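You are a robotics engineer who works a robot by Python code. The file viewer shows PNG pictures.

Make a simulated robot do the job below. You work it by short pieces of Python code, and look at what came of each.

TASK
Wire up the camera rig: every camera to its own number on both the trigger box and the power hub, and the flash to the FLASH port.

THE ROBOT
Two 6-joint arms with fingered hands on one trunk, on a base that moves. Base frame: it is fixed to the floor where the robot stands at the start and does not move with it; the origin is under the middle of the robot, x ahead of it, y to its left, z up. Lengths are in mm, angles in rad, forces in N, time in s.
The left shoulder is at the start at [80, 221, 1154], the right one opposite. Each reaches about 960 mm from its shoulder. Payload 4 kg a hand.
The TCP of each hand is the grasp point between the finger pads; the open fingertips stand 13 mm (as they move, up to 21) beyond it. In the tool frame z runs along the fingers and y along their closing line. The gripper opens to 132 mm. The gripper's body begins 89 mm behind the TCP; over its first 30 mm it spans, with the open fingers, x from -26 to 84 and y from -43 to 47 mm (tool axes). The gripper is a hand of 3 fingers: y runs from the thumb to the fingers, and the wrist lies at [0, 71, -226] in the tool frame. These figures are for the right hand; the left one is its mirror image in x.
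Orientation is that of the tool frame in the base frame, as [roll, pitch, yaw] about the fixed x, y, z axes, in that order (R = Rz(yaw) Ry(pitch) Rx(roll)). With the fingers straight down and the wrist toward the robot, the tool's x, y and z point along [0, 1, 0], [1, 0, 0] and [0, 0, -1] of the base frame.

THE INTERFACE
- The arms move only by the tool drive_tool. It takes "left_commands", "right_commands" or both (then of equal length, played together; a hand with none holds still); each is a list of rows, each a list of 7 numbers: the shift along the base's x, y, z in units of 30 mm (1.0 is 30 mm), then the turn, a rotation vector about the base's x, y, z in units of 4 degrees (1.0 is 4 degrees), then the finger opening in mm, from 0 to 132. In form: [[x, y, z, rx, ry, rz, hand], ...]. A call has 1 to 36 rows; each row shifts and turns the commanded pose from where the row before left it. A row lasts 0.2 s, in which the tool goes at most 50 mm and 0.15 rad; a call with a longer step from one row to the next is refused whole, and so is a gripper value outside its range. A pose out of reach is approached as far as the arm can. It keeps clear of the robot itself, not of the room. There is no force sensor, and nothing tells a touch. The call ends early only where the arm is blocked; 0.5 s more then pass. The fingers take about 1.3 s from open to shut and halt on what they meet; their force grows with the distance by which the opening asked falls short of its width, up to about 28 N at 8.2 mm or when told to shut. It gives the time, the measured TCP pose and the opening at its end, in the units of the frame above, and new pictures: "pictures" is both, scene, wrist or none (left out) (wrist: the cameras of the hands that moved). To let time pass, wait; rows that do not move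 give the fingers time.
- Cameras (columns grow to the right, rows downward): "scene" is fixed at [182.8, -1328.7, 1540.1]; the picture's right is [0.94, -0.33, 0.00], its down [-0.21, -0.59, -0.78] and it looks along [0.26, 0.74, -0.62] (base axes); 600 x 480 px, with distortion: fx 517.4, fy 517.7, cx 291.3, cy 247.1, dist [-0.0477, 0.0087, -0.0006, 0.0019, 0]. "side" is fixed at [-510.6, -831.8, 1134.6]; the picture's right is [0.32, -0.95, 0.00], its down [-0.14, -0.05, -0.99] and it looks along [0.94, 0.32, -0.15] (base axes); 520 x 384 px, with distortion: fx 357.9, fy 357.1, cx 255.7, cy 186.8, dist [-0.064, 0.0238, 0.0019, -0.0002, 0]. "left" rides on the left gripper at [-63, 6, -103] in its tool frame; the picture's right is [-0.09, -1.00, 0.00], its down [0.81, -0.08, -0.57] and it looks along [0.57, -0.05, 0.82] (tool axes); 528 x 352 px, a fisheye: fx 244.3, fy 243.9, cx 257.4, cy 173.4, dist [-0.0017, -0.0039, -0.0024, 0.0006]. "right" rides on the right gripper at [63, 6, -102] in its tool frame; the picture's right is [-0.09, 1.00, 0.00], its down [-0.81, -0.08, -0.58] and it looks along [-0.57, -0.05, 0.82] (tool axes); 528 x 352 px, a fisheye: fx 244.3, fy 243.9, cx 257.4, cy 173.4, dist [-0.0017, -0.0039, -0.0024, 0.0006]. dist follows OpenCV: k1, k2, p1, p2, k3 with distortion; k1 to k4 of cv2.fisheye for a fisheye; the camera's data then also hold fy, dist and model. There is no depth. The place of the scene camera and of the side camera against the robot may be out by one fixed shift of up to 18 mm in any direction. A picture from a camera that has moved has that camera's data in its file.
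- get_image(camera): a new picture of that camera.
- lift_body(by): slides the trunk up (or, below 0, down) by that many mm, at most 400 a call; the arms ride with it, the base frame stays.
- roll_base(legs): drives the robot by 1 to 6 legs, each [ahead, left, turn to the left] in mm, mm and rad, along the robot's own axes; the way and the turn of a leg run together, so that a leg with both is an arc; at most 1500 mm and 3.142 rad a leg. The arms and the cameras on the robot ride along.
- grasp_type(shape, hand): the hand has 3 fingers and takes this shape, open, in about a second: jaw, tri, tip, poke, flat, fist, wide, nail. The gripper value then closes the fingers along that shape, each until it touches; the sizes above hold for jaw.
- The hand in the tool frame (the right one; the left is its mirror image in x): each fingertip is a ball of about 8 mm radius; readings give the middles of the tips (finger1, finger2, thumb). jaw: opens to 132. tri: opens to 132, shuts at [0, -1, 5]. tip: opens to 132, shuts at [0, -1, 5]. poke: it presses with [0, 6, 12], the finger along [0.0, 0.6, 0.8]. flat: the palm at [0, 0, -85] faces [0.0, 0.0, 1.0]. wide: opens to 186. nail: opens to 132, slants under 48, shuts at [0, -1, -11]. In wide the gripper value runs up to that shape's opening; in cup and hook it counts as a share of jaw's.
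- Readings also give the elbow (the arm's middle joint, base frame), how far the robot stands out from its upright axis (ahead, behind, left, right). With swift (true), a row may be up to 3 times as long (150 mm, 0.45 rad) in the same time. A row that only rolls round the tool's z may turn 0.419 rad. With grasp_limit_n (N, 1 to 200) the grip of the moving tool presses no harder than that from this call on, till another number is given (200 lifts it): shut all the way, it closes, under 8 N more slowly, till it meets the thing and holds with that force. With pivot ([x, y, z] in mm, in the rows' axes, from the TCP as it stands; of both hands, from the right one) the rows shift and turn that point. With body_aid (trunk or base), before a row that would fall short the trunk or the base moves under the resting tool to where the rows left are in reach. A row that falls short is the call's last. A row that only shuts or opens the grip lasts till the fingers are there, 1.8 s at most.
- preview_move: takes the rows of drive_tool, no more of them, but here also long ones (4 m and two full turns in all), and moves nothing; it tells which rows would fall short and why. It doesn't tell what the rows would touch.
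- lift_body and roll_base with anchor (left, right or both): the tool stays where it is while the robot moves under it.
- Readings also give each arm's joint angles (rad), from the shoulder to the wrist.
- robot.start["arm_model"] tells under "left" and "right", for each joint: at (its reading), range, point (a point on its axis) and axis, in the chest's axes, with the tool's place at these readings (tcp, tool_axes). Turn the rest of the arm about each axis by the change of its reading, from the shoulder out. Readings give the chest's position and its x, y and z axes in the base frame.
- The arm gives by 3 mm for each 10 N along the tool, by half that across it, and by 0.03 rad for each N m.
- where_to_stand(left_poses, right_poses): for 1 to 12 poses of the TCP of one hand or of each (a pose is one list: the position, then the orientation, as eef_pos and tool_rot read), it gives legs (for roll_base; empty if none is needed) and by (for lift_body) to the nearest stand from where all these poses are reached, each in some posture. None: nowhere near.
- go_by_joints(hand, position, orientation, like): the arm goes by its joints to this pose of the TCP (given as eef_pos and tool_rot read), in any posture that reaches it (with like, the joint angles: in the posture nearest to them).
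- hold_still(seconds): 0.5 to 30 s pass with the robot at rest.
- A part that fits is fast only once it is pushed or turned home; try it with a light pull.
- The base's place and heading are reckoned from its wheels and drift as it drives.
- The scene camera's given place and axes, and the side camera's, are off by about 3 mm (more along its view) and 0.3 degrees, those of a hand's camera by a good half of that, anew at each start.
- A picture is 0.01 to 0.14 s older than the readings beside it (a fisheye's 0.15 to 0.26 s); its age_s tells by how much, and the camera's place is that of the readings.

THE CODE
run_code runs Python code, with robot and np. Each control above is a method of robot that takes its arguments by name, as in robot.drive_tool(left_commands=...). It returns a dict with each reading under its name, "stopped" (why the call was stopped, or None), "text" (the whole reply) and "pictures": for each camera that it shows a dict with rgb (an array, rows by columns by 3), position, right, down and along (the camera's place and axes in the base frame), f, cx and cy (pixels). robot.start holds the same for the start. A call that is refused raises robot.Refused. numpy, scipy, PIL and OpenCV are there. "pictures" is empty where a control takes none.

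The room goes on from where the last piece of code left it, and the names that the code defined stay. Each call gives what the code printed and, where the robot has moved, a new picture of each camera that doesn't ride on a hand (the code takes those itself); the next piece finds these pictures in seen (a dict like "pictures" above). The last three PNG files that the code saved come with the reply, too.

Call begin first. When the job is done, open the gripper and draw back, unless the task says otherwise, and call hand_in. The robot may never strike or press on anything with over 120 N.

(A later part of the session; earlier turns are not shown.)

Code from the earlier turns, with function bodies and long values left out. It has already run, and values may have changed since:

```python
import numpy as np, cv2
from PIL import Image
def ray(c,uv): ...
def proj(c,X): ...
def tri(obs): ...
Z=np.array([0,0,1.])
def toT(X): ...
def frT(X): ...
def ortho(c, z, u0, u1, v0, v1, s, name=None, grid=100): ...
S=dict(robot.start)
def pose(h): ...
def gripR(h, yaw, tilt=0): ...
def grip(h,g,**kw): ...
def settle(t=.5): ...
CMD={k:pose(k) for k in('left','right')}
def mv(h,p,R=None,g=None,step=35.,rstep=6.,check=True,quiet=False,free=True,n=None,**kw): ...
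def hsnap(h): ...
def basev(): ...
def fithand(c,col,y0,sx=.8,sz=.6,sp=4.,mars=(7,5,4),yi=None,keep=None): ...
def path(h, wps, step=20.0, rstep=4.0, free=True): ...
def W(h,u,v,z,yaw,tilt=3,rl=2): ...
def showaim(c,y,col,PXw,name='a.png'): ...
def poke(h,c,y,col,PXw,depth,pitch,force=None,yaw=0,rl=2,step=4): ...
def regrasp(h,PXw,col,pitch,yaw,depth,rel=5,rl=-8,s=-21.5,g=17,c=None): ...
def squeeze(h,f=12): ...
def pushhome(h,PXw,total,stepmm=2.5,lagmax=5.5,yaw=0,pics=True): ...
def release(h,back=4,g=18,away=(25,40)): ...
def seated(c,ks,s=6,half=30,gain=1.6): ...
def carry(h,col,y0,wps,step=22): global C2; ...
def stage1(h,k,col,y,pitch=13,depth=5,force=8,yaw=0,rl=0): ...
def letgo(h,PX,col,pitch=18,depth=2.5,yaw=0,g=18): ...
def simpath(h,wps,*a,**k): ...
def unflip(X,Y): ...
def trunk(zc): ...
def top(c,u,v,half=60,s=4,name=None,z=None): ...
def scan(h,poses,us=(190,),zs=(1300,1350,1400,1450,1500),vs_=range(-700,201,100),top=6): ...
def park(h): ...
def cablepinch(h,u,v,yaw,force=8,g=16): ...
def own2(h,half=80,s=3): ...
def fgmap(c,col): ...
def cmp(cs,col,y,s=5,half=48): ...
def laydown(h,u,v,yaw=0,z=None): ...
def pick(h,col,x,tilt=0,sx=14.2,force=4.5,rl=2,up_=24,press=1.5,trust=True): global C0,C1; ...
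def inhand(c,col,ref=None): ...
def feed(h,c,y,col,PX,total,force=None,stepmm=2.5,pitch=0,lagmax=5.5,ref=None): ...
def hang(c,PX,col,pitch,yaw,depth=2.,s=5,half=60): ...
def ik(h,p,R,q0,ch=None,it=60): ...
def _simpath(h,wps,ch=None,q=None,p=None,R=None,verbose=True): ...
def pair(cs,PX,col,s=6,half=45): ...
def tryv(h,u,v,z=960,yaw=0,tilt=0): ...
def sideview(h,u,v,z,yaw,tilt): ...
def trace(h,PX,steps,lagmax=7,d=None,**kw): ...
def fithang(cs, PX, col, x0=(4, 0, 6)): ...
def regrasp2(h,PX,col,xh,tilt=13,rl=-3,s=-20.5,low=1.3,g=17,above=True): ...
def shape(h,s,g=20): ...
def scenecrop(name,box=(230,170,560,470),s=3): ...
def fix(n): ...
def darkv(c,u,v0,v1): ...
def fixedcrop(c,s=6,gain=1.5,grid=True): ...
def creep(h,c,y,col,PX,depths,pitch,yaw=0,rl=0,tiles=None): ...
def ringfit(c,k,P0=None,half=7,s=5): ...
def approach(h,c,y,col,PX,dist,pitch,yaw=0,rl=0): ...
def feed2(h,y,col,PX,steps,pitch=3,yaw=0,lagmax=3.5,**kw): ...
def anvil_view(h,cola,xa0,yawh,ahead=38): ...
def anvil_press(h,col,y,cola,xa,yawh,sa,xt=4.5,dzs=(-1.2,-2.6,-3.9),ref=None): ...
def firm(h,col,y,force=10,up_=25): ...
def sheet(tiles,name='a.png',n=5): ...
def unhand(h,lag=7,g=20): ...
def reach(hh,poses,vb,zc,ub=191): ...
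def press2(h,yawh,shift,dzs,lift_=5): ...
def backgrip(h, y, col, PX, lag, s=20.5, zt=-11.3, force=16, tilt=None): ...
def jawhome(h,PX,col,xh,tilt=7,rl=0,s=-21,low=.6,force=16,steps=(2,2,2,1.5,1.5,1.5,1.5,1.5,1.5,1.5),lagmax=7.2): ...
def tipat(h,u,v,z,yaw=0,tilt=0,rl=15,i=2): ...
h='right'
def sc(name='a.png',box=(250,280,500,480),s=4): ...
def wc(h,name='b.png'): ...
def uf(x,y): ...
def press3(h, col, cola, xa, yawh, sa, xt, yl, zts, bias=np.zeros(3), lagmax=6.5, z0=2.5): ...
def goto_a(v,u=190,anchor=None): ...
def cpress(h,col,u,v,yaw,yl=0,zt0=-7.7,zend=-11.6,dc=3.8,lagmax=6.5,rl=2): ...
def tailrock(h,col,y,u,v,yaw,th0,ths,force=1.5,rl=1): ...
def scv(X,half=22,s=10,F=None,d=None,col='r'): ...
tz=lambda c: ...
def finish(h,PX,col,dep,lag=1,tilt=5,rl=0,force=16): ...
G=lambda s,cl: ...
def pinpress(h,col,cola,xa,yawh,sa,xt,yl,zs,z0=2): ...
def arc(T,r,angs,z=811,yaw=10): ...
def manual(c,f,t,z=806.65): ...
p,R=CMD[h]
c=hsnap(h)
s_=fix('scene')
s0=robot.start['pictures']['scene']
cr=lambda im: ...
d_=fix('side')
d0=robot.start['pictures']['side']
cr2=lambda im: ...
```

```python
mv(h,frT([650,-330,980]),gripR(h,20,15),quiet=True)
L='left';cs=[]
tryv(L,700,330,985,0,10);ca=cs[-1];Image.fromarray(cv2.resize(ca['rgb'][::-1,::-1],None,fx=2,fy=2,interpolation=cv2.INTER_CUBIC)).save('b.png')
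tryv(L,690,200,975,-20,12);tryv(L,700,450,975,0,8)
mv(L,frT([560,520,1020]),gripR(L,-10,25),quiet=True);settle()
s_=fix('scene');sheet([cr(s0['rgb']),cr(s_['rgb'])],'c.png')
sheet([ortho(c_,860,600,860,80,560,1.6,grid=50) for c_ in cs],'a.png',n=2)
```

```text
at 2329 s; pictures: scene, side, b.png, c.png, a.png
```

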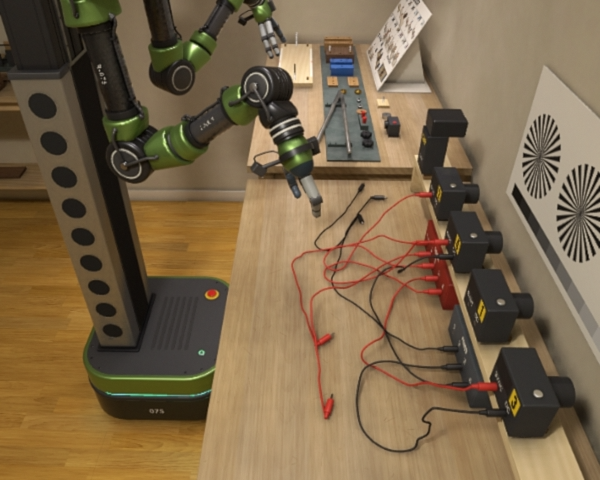

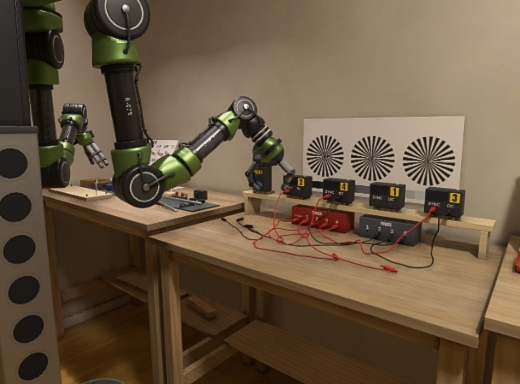

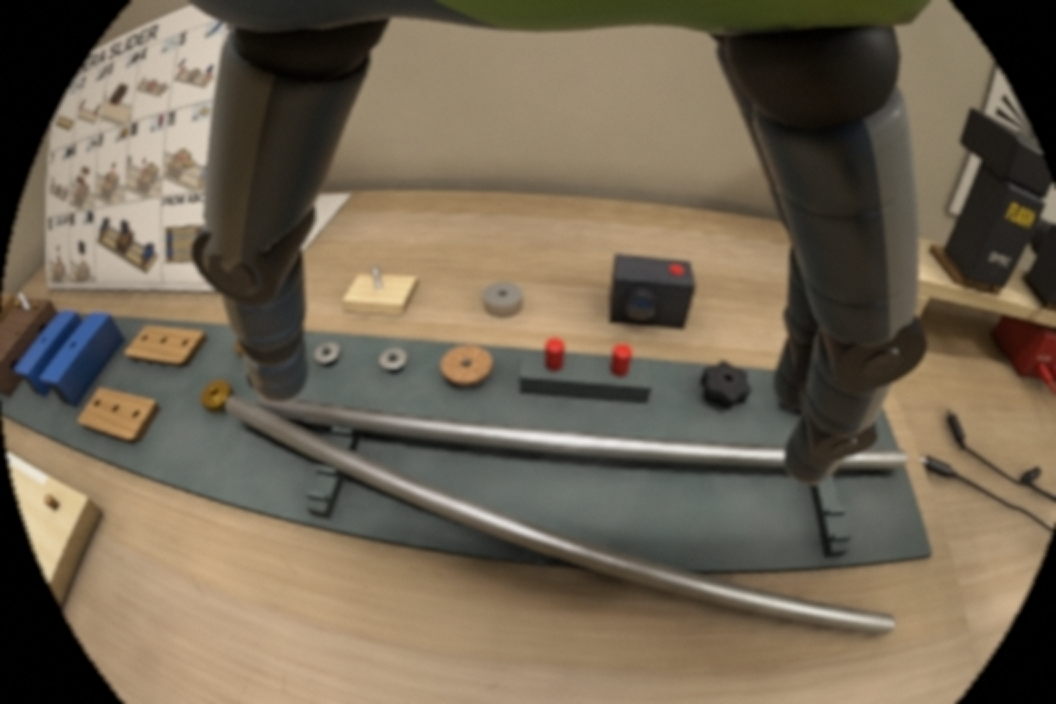

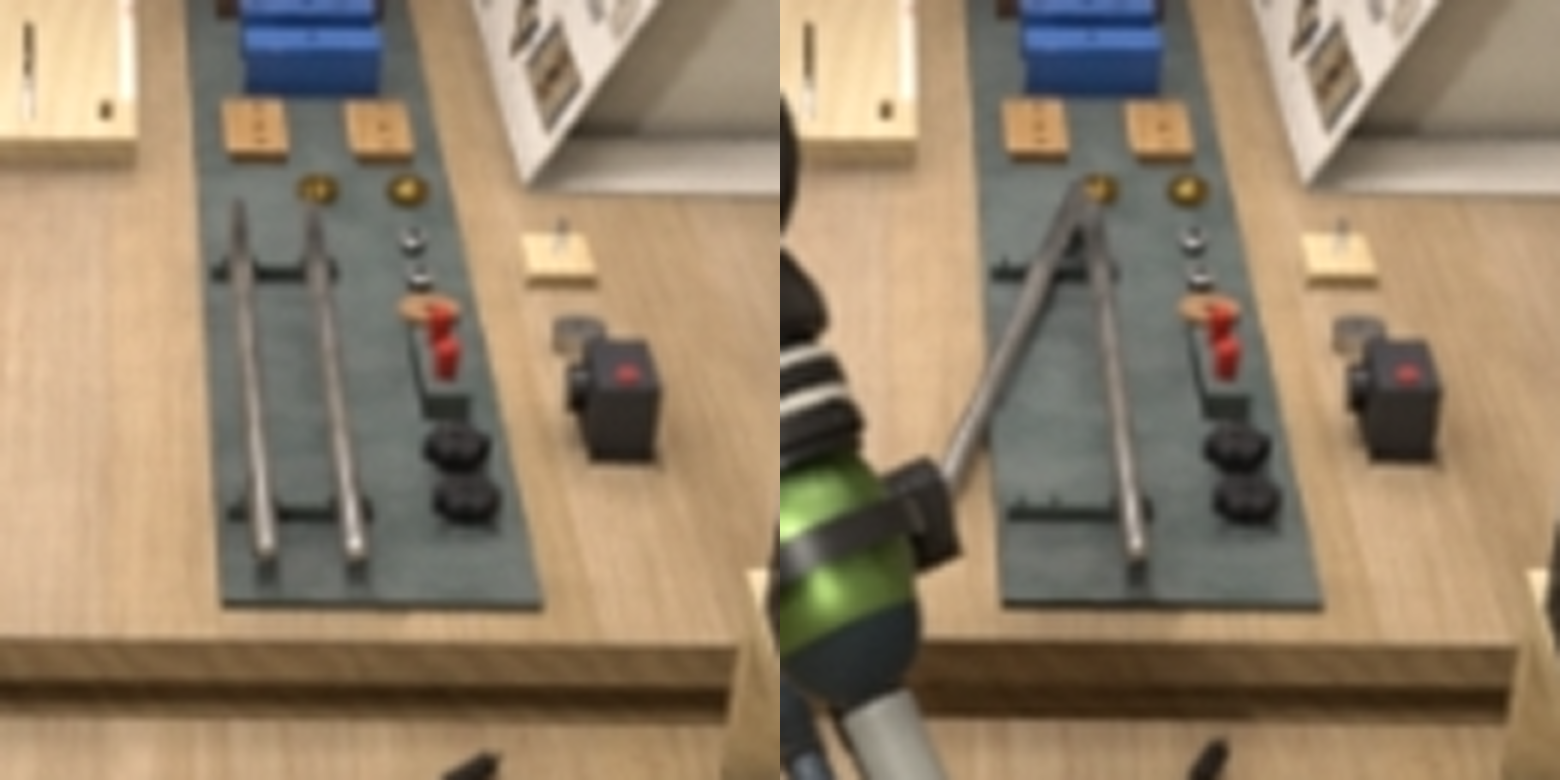

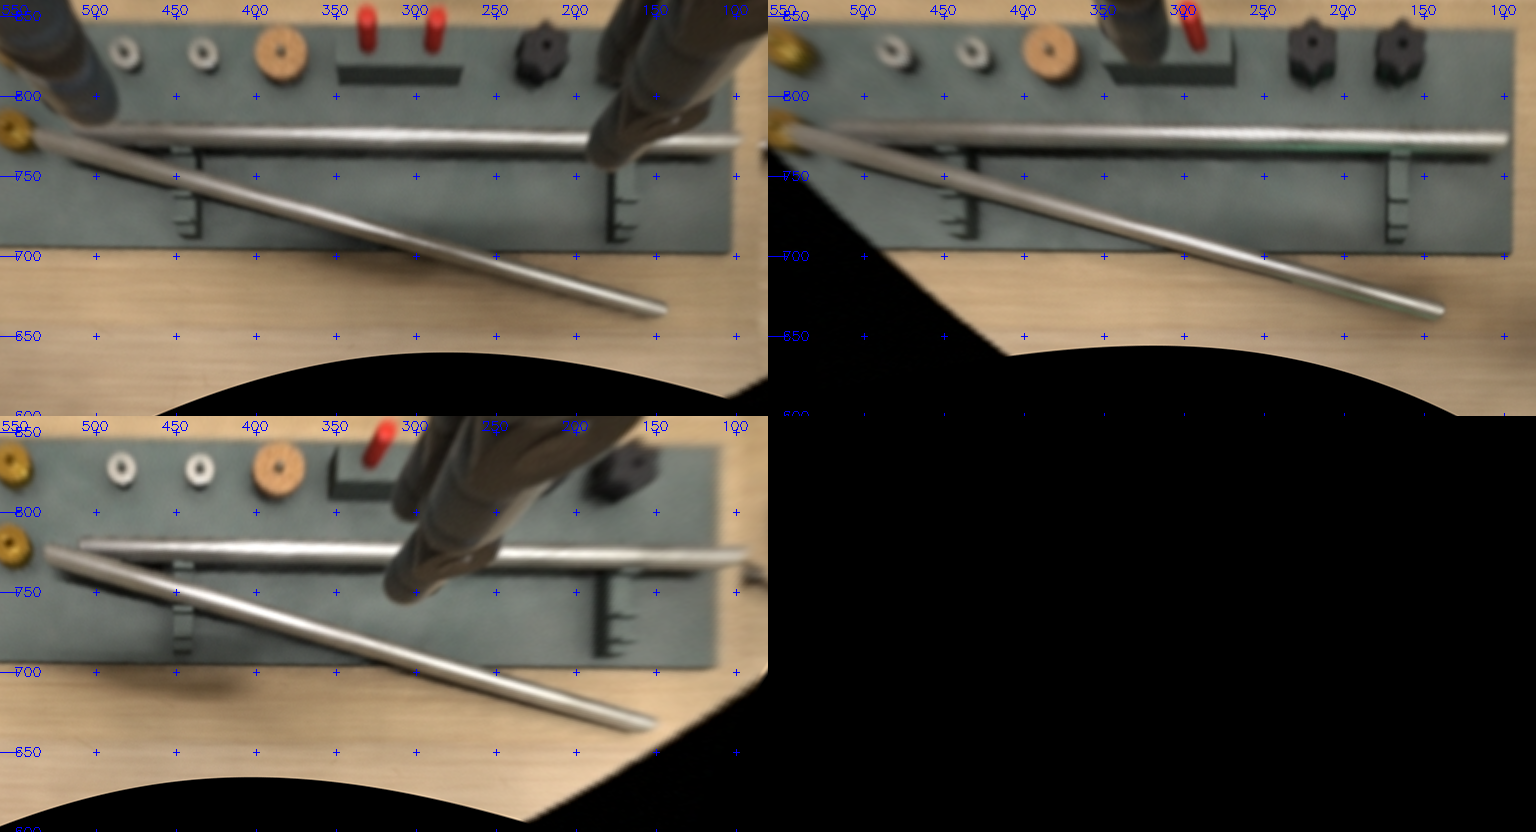

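```python
def o2(c,px): return (c,proj(c,frT([860-px[1]/1.6,560-px[0]/1.6,860.])))
def T3(pts):
    X,e=tri([o2(c_,p_) for c_,p_ in zip(cs,pts) if p_ is not None]);return np.round(toT(X),1),e
print('fallen near',T3([(665,311),(675,311),(657,308)]))
print('fallen far',T3([(35,134),(15,130),(47,134)]))
print('twin near',T3([(741,142),(739,139),(748,140)]))
print('near rest front',T3([(625,238),(630,238),(627,236)]))
print('far rest front',T3([(184,234),(184,234),(183,235)]))
print('mat corner',T3([(731,254),(745,255),(717,252)]))
print('washer',T3([(203,53),(204,52),(200,53)]))
print(reach('right',[(720,335,866,75,0,0),(720,335,910,75,0,0),(726,303,900,90,0,0),(726,303,872,90,0,0)],22,1400,171),reach('right',[(720,335,866,75,0,0),(720,335,910,75,0,0),(726,303,900,90,0,0),(726,303,872,90,0,0)],200,1400,171))
```

```text
fallen near (array([668.9, 133.6, 848.2]), [1.0, 0.4, 0.8])
fallen far (array([765.1, 523.7, 875.7]), [0.8, 0.5, 0.5])
twin near (array([768.5, 101.5, 865.1]), [0.6, 0.4, 0.2])
near rest front (array([712.8, 166.1, 857.4]), [1.1, 0.6, 0.8])
far rest front (array([713.9, 445.6, 859.3]), [0.2, 0.2, 0.4])
mat corner (array([708.8,  83.1, 841.4]), [0.7, 0.3, 0.5])
washer (array([829.7, 434.8, 857.4]), [0.2, 0.3, 0.2])
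[-1, -1, 0.66, 0.5] [0.68, 0.57, 0.53, 0.57]
at 2329 s; pictures: none, as the robot has not moved
```

```python
r=goto_a(190,165)
mv(h,frT([660,-60,1000]),gripR(h,50,15),quiet=True);shape(h,'jaw',30)
cs=[]
tryv(h,700,150,950,80,5);tryv(h,705,250,950,80,5);tryv(h,715,370,950,80,3);tryv(h,720,490,950,85,3)
sheet([ortho(c_,863,650,810,v0,v0+200,3.6,grid=20) for c_,v0 in zip(cs,(70,100,250,360))],'a.png',n=2)
```

```text
base None [163.68 183.85] 0.2599982728557768 [ 644.36 -166.43  982.4 ] [ 555.36  682.54 1021.1 ] 1399.7
at 2346 s; pictures: scene, side, a.png
```

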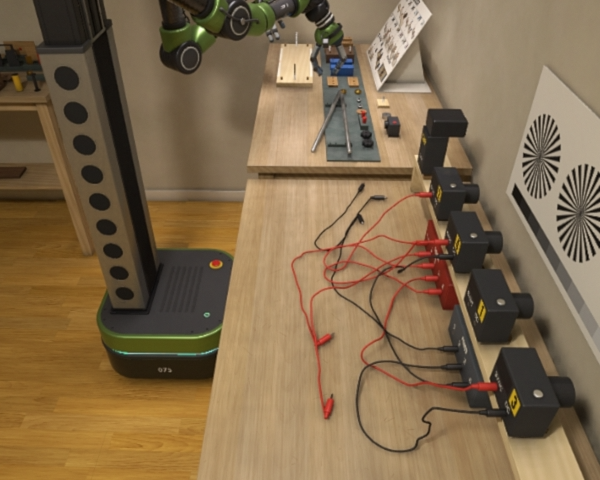

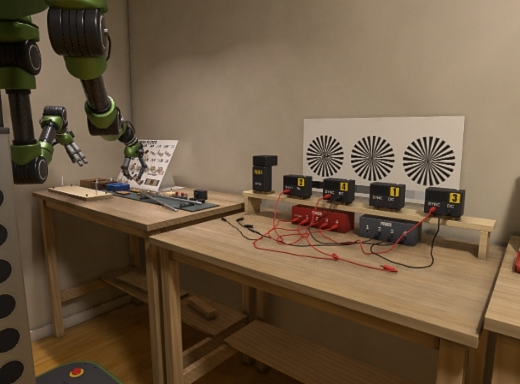

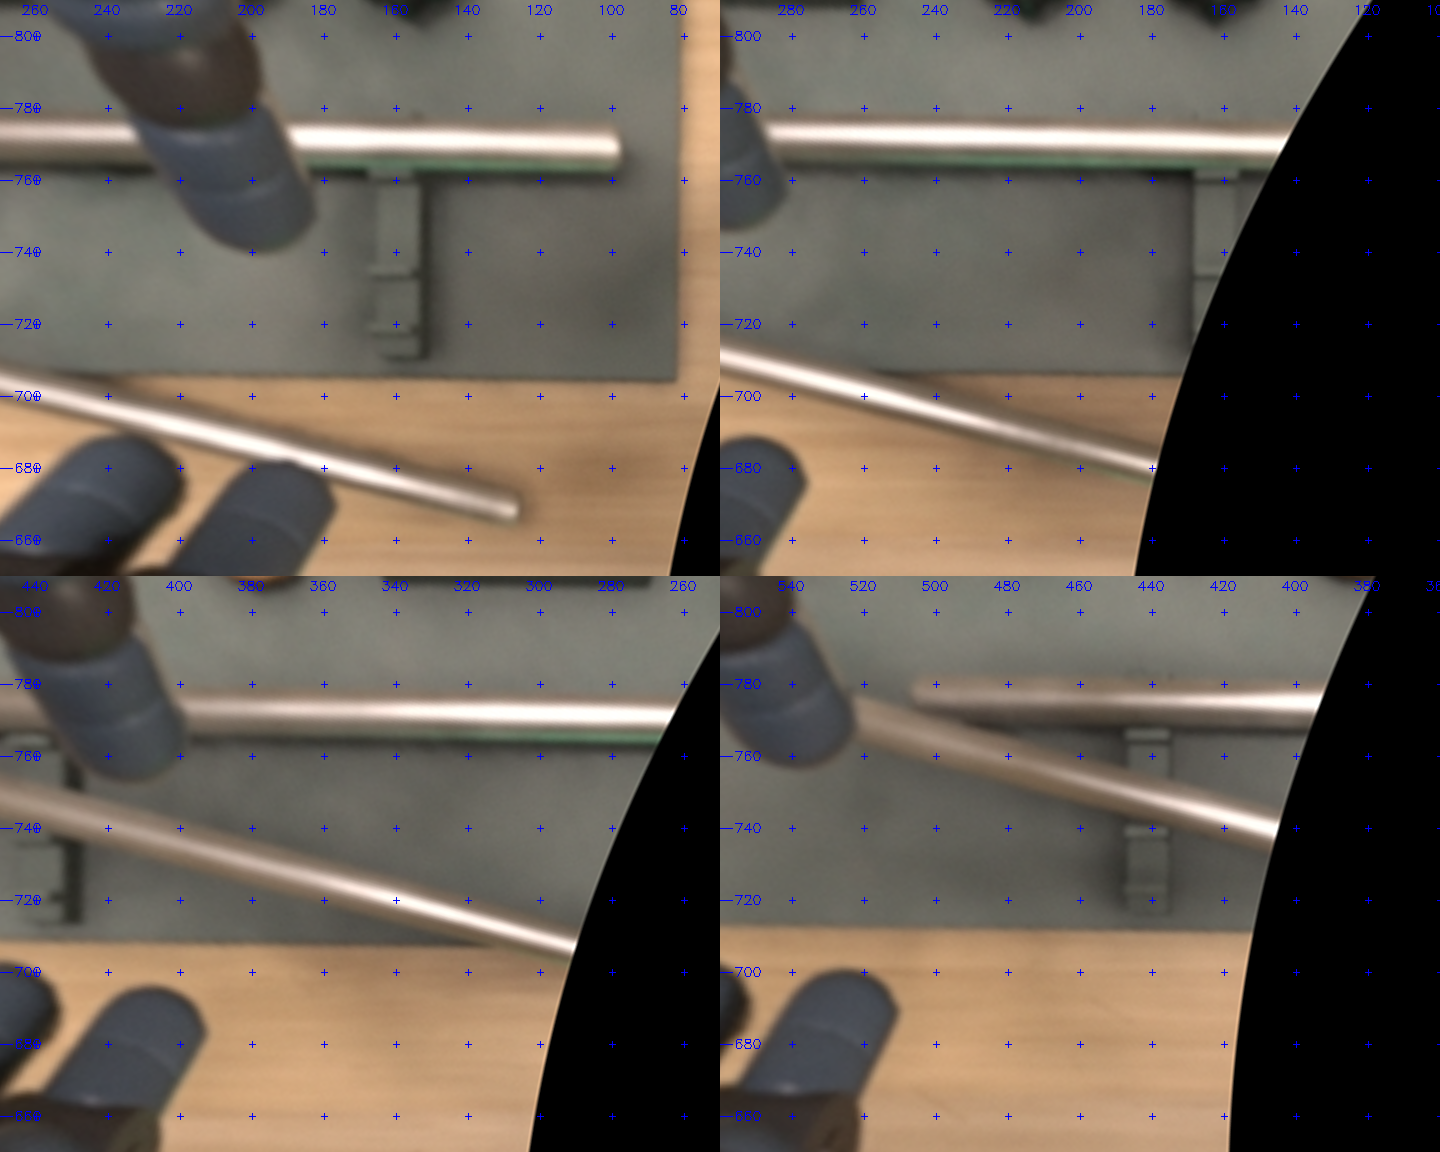

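```python
import inspect
print(h,toT(pose(h)[0]),S[h+'_finger_gap'],basev())
c=wc(h)
s_=fix('scene')
Image.fromarray(np.hstack([cr(s0['rgb']),cr(s_['rgb'])])).save('a.png')
ortho(c,863,600,860,60,600,2,'c.png',grid=50);
```

```text
right [721.04 489.6  949.7 ] 29.3 183.84511202949696
at 2346 s; pictures: b.png, a.png, c.png
```

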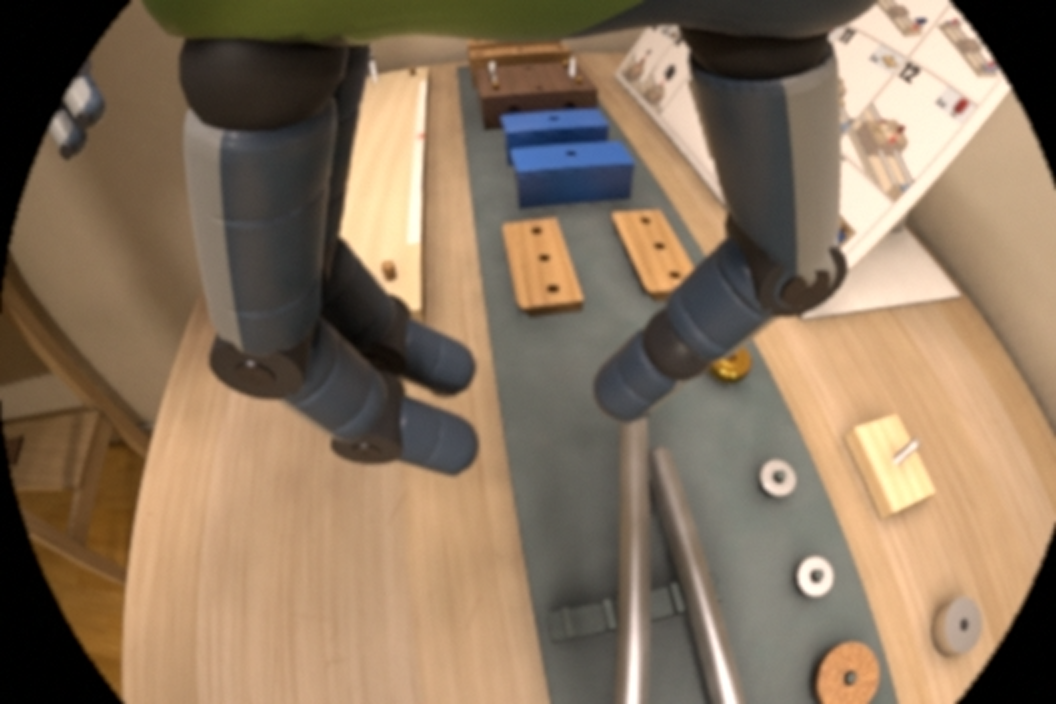

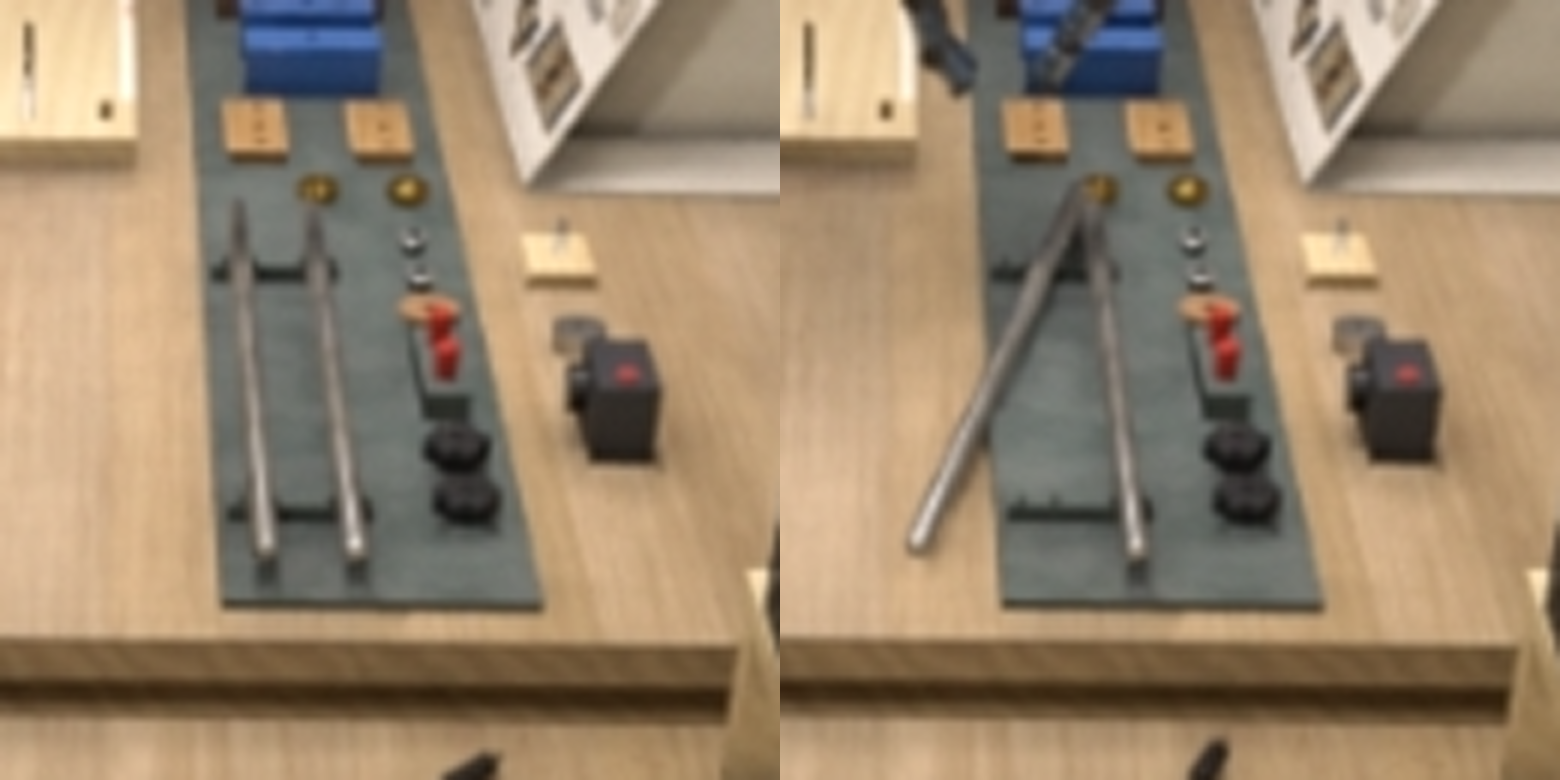

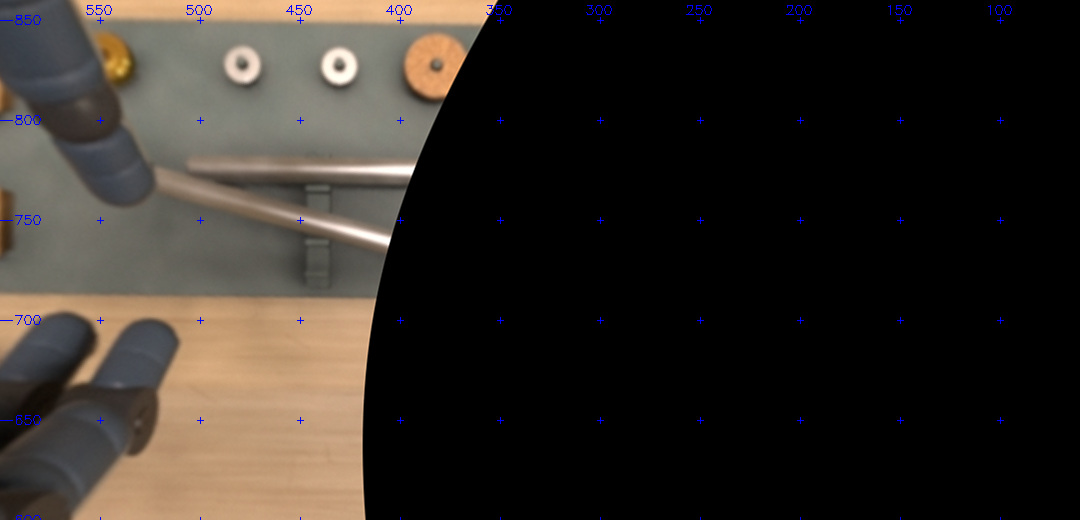

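```python
mv(h,*W(h,718,330,950,76,0,0))
c1=wc(h)
mv(h,*W(h,718,330,900,76,0,0))
c=wc(h)
print(S['right_fingertips'])
ortho(c,861,640,820,230,500,4,'c.png',grid=20);
```

```text
right at [719.41 331.09 950.  ] err [1.41 1.09 0.  ] [ 0.03 -0.1  -0.19] gap 29.3 t 2347.5
right at [717.79 329.41 899.  ] err [-0.21 -0.59 -1.  ] [ 0.03 -0.1  -0.19] gap 29.3 t 2348.6
[[11.3, 23.5, 5.4], [-11.7, 23.7, 5.2], [-0.2, -24.0, 3.6]]
at 2349 s; pictures: scene, side, b.png, c.png
```

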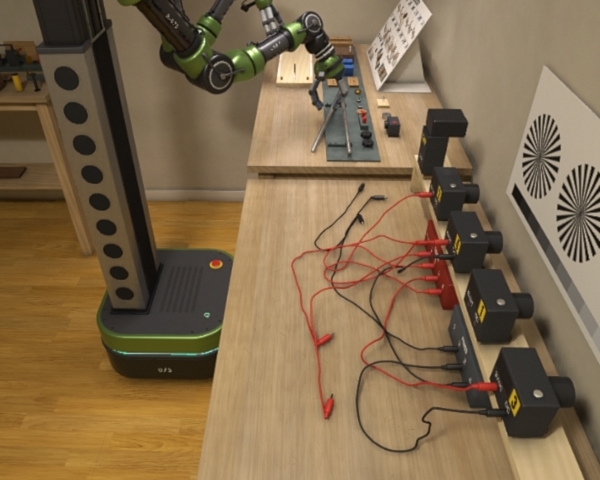

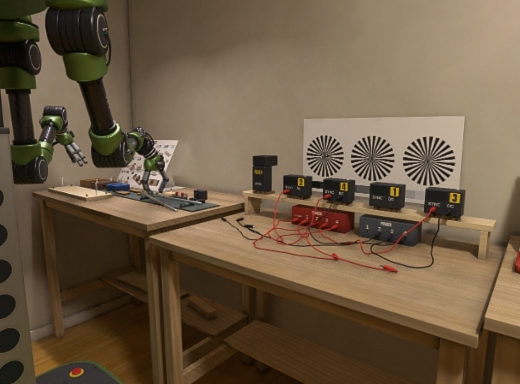

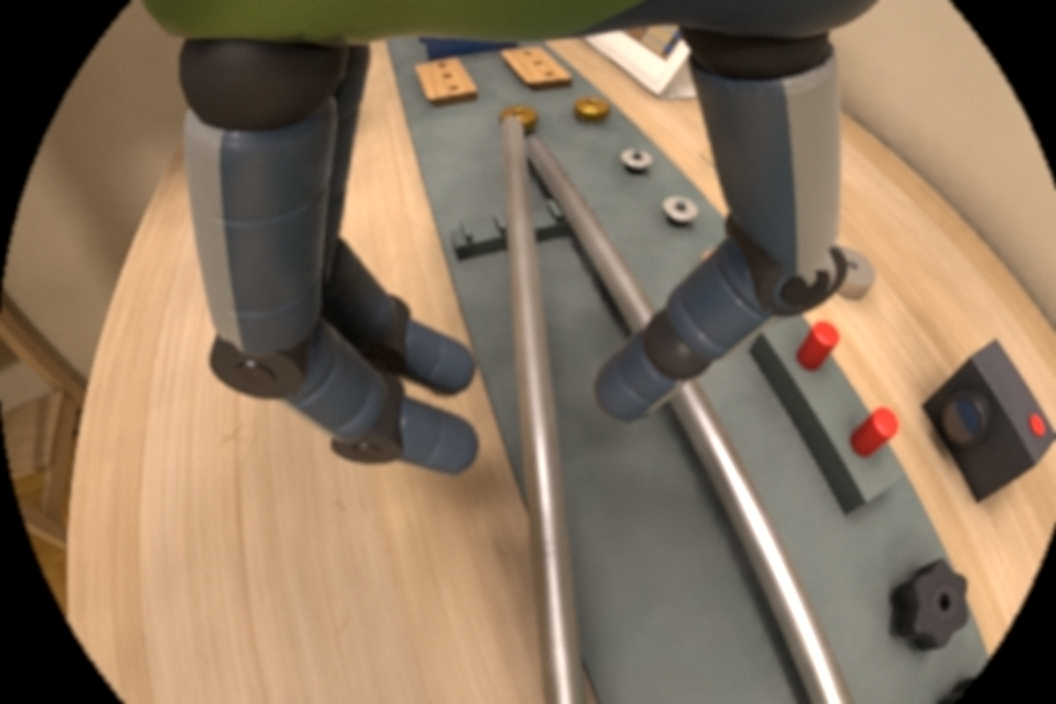

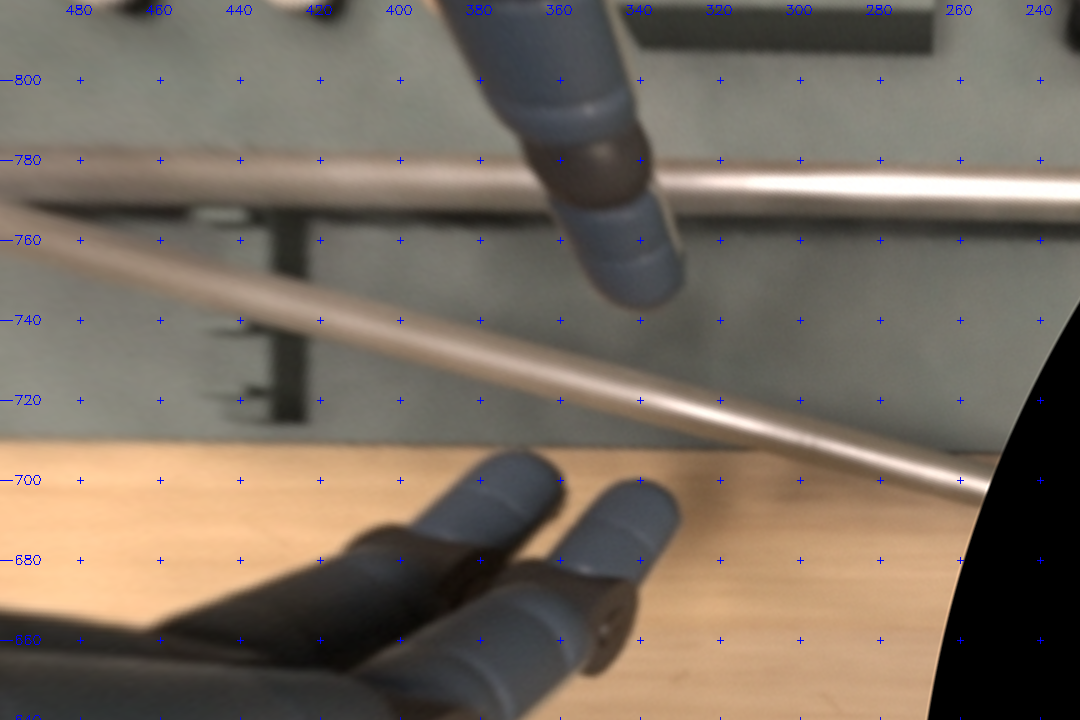

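```python
mv(h,*W(h,717.5,328,880,76,4,0),quiet=True)
mv(h,*W(h,717.5,328,865.5,76,4,0),step=8)
c=wc(h,'a.png')
print(grip(h,0,grasp_limit_n=18))
settle(.5)
print(S['right_finger_gap'],S['right_fingertips'])
c=wc(h,'b.png')
```

```text
right at [715.01 327.73 865.6 ] err [-2.49 -0.27  0.1 ] [-0.05 -0.01  0.04] gap 29.3 t 2350.6
5.0
4.2 [[12.8, 8.4, 4.0], [-12.0, 8.0, 3.9], [0.0, -6.1, 2.6]]
at 2353 s; pictures: scene, side, a.png, b.png
```

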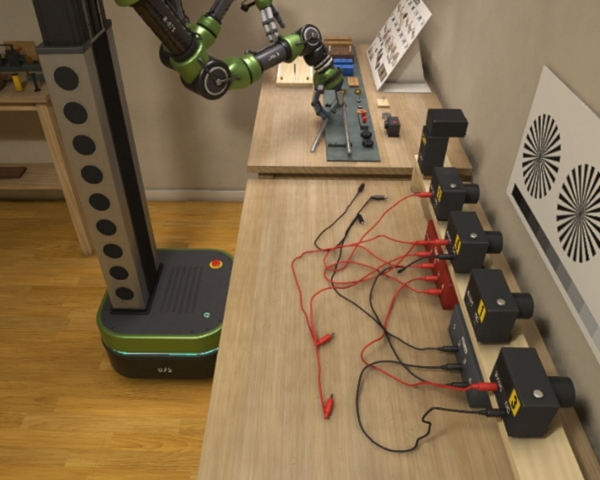

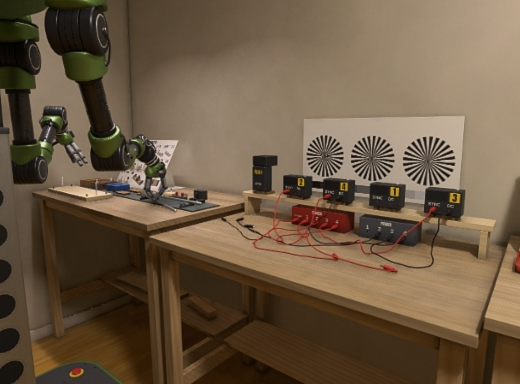

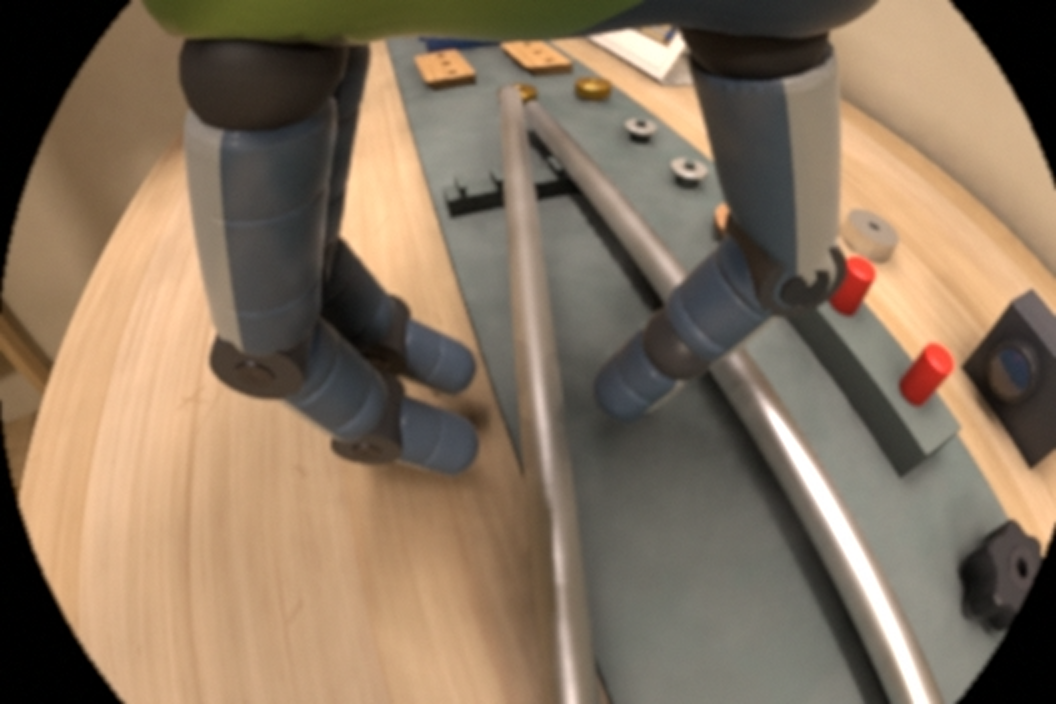

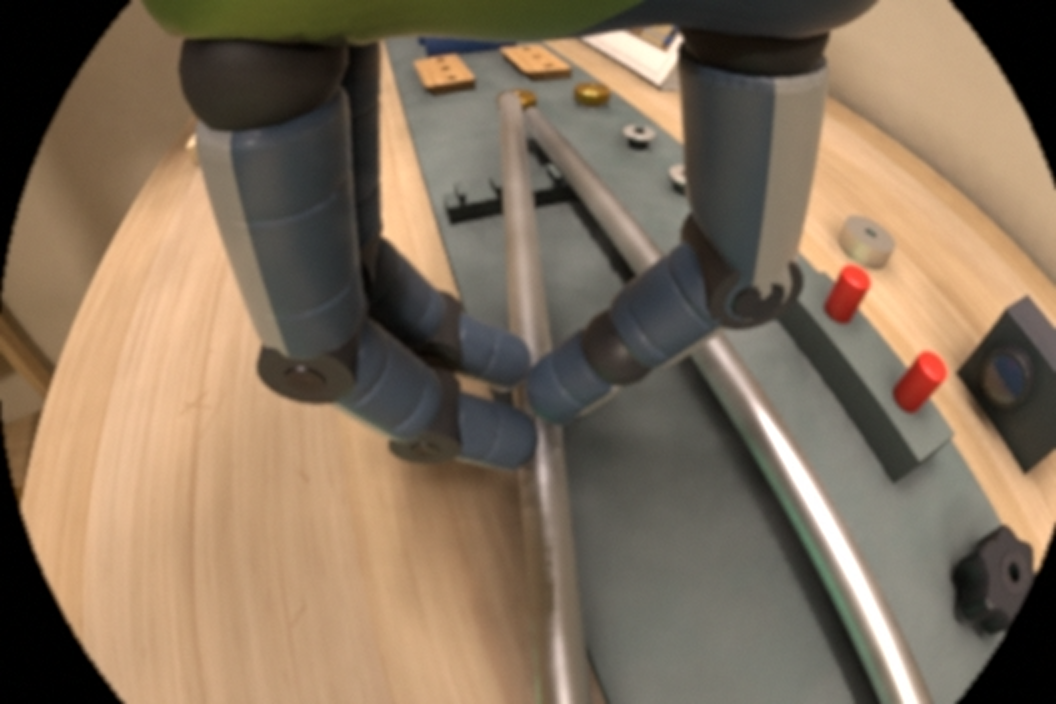

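```python
print(toT(pose(h)[0]))
grip(h,30,grasp_limit_n=200)
settle(.5)
print(toT(pose(h)[0]))
cA=wc(h,'a.png')
# rod centre line from the two views
def rodline(c,pts):
    D=ray(c,np.array([uf(*p) for p in pts]));n=np.linalg.svd(D)[2][-1];return n,n@c['position']
mv(h,*W(h,719,328,859,76,4,0),step=8)
c=wc(h,'b.png')
```

```text
[716.45 328.16 870.3 ]
[717.04 327.74 865.5 ]
right at [717.95 327.01 860.2 ] err [-1.05 -0.99  1.2 ] [-0.16  0.01 -0.02] gap 30.7 t 2355.5
at 2356 s; pictures: scene, side, a.png, b.png
```

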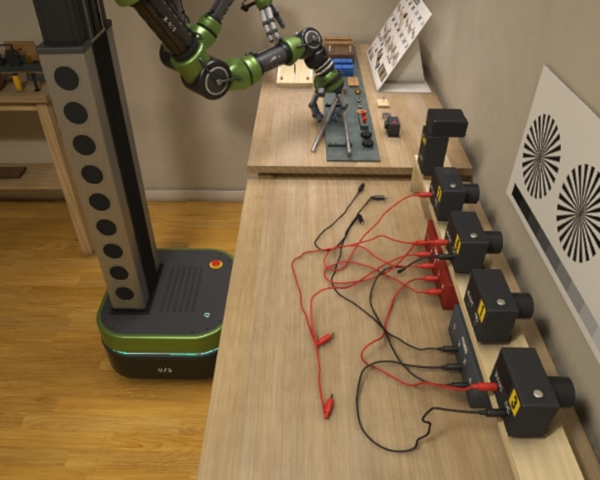

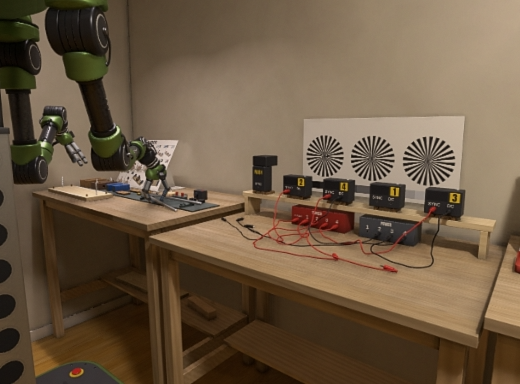

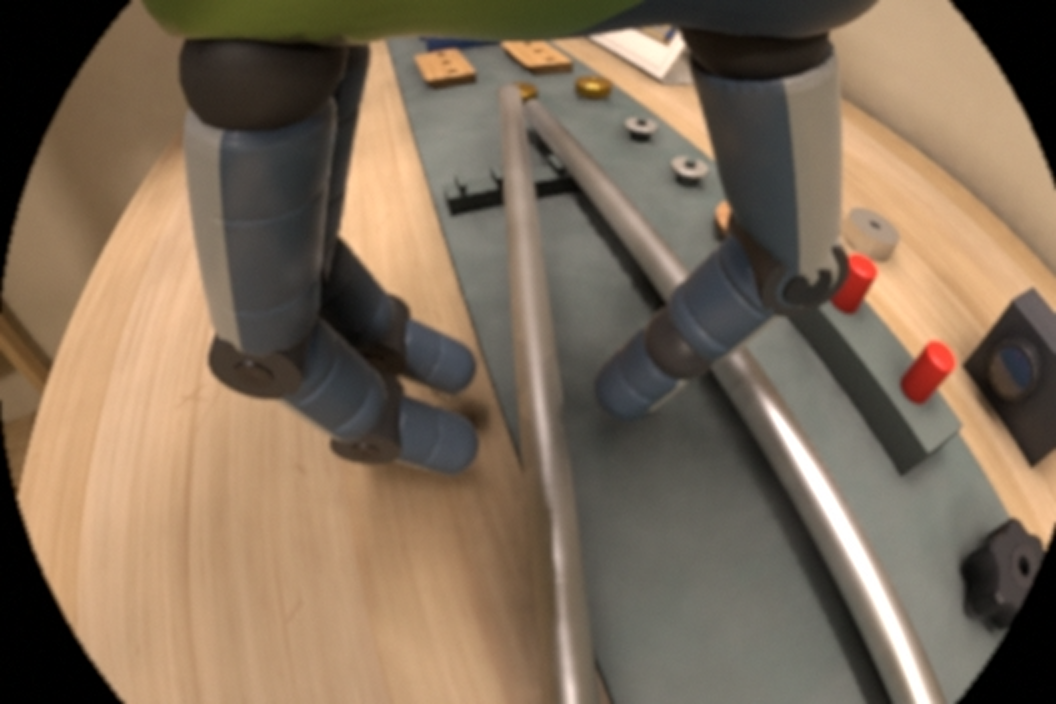

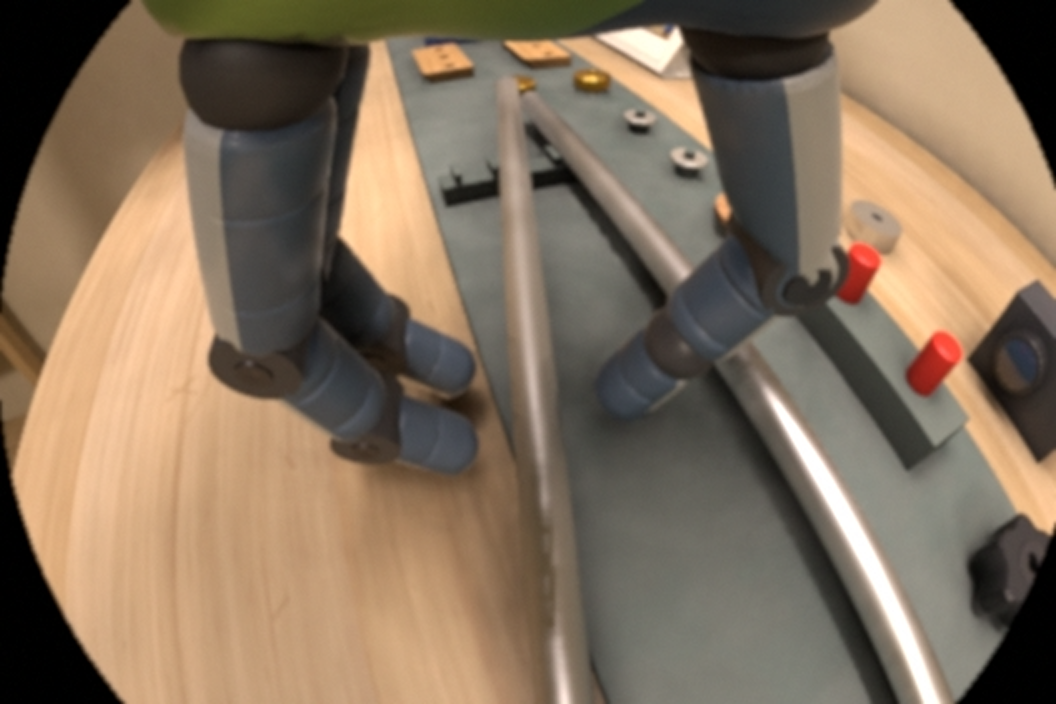

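```python
mv(h,*W(h,718.5,328,857.8,76,4,0),step=8)
print(grip(h,0,grasp_limit_n=15))
settle(.5)
print(S['right_finger_gap'],S['right_fingertips'],toT(pose(h)[0]))
c=wc(h,'b.png')
```

```text
right at [718.39 326.97 860.1 ] err [-0.11 -1.03  2.3 ] [-0.19 -0.1  -0.09] gap 30.2 t 2355.9
9.9
9.4 [[12.0, 10.7, 5.0], [-11.8, 11.4, 4.5], [-0.3, -12.0, 3.0]] [719.71 328.85 860.1 ]
at 2358 s; pictures: scene, side, b.png
```

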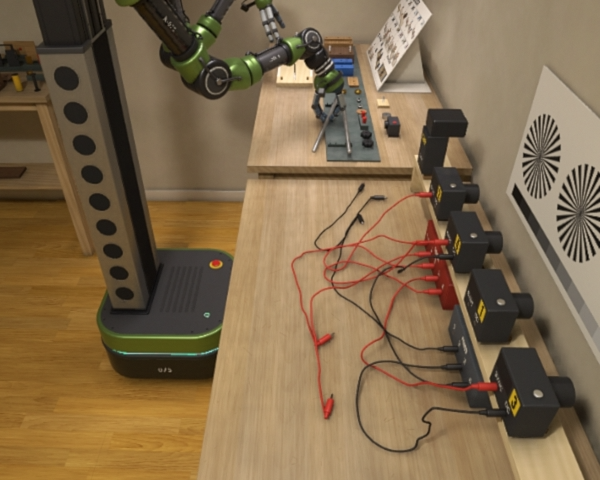

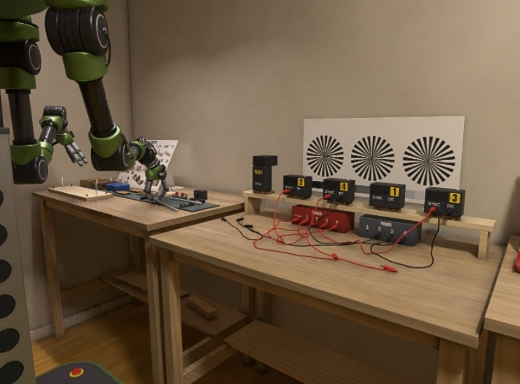

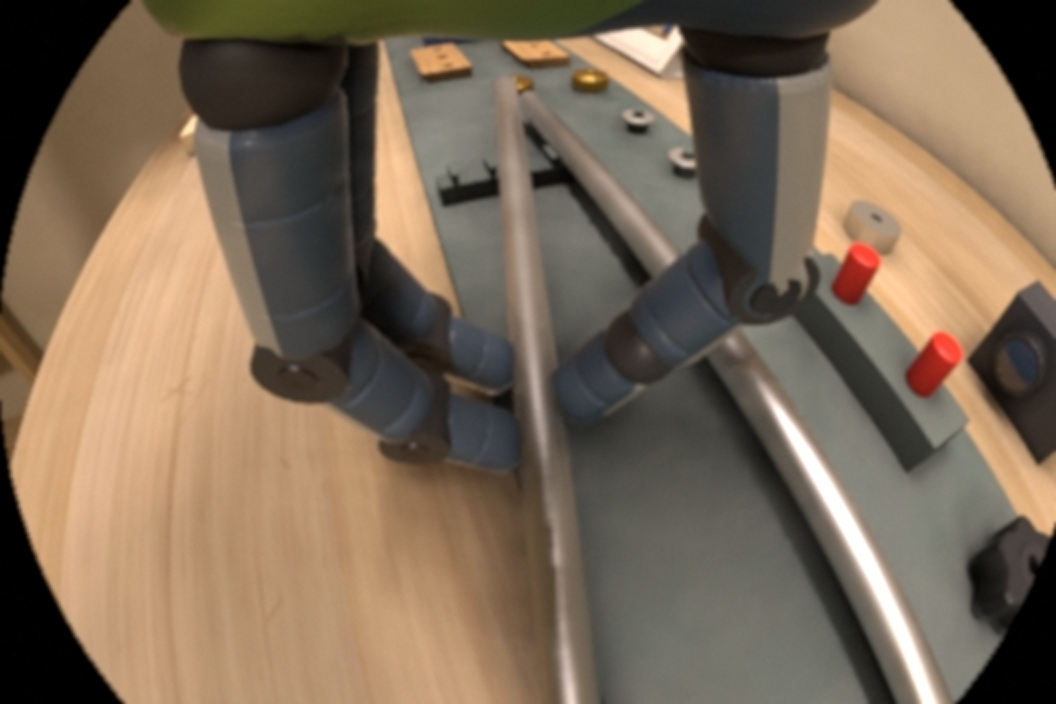

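```python
mv(h,*W(h,718.5,328,868,76,4,0),step=3,free=False)
c=wc(h,'a.png');print(S['right_finger_gap'],S['right_fingertips'])
if S['right_finger_gap']>7:
    mv(h,*W(h,718.5,328,882,76,3,0),step=4,free=False)
c=wc(h,'b.png');print(S['right_finger_gap'],S['right_fingertips'])
s_=fix('scene');sd=fix('side')
Image.fromarray(np.hstack([cr(s_['rgb']),cv2.resize(sd['rgb'][150:228,130:230],None,fx=10,fy=10,interpolation=cv2.INTER_CUBIC)])).save('c.png')
```

```text
right at [720.16 327.1  866.6 ] err [ 1.66 -0.9  -1.4 ] [ 0.   -0.04  0.04] gap 8.7 t 2359.4
8.7 [[12.0, 10.7, 5.0], [-11.8, 11.4, 4.5], [-0.4, -13.2, 3.3]]
right at [719.17 328.33 880.7 ] err [ 0.67  0.33 -1.3 ] [ 0.4  -0.19  0.03] gap 8.8 t 2360.6
8.8 [[12.0, 9.9, 4.1], [-12.1, 9.8, 4.3], [-0.4, -13.2, 3.3]]
at 2361 s; pictures: scene, side, a.png, b.png, c.png
```

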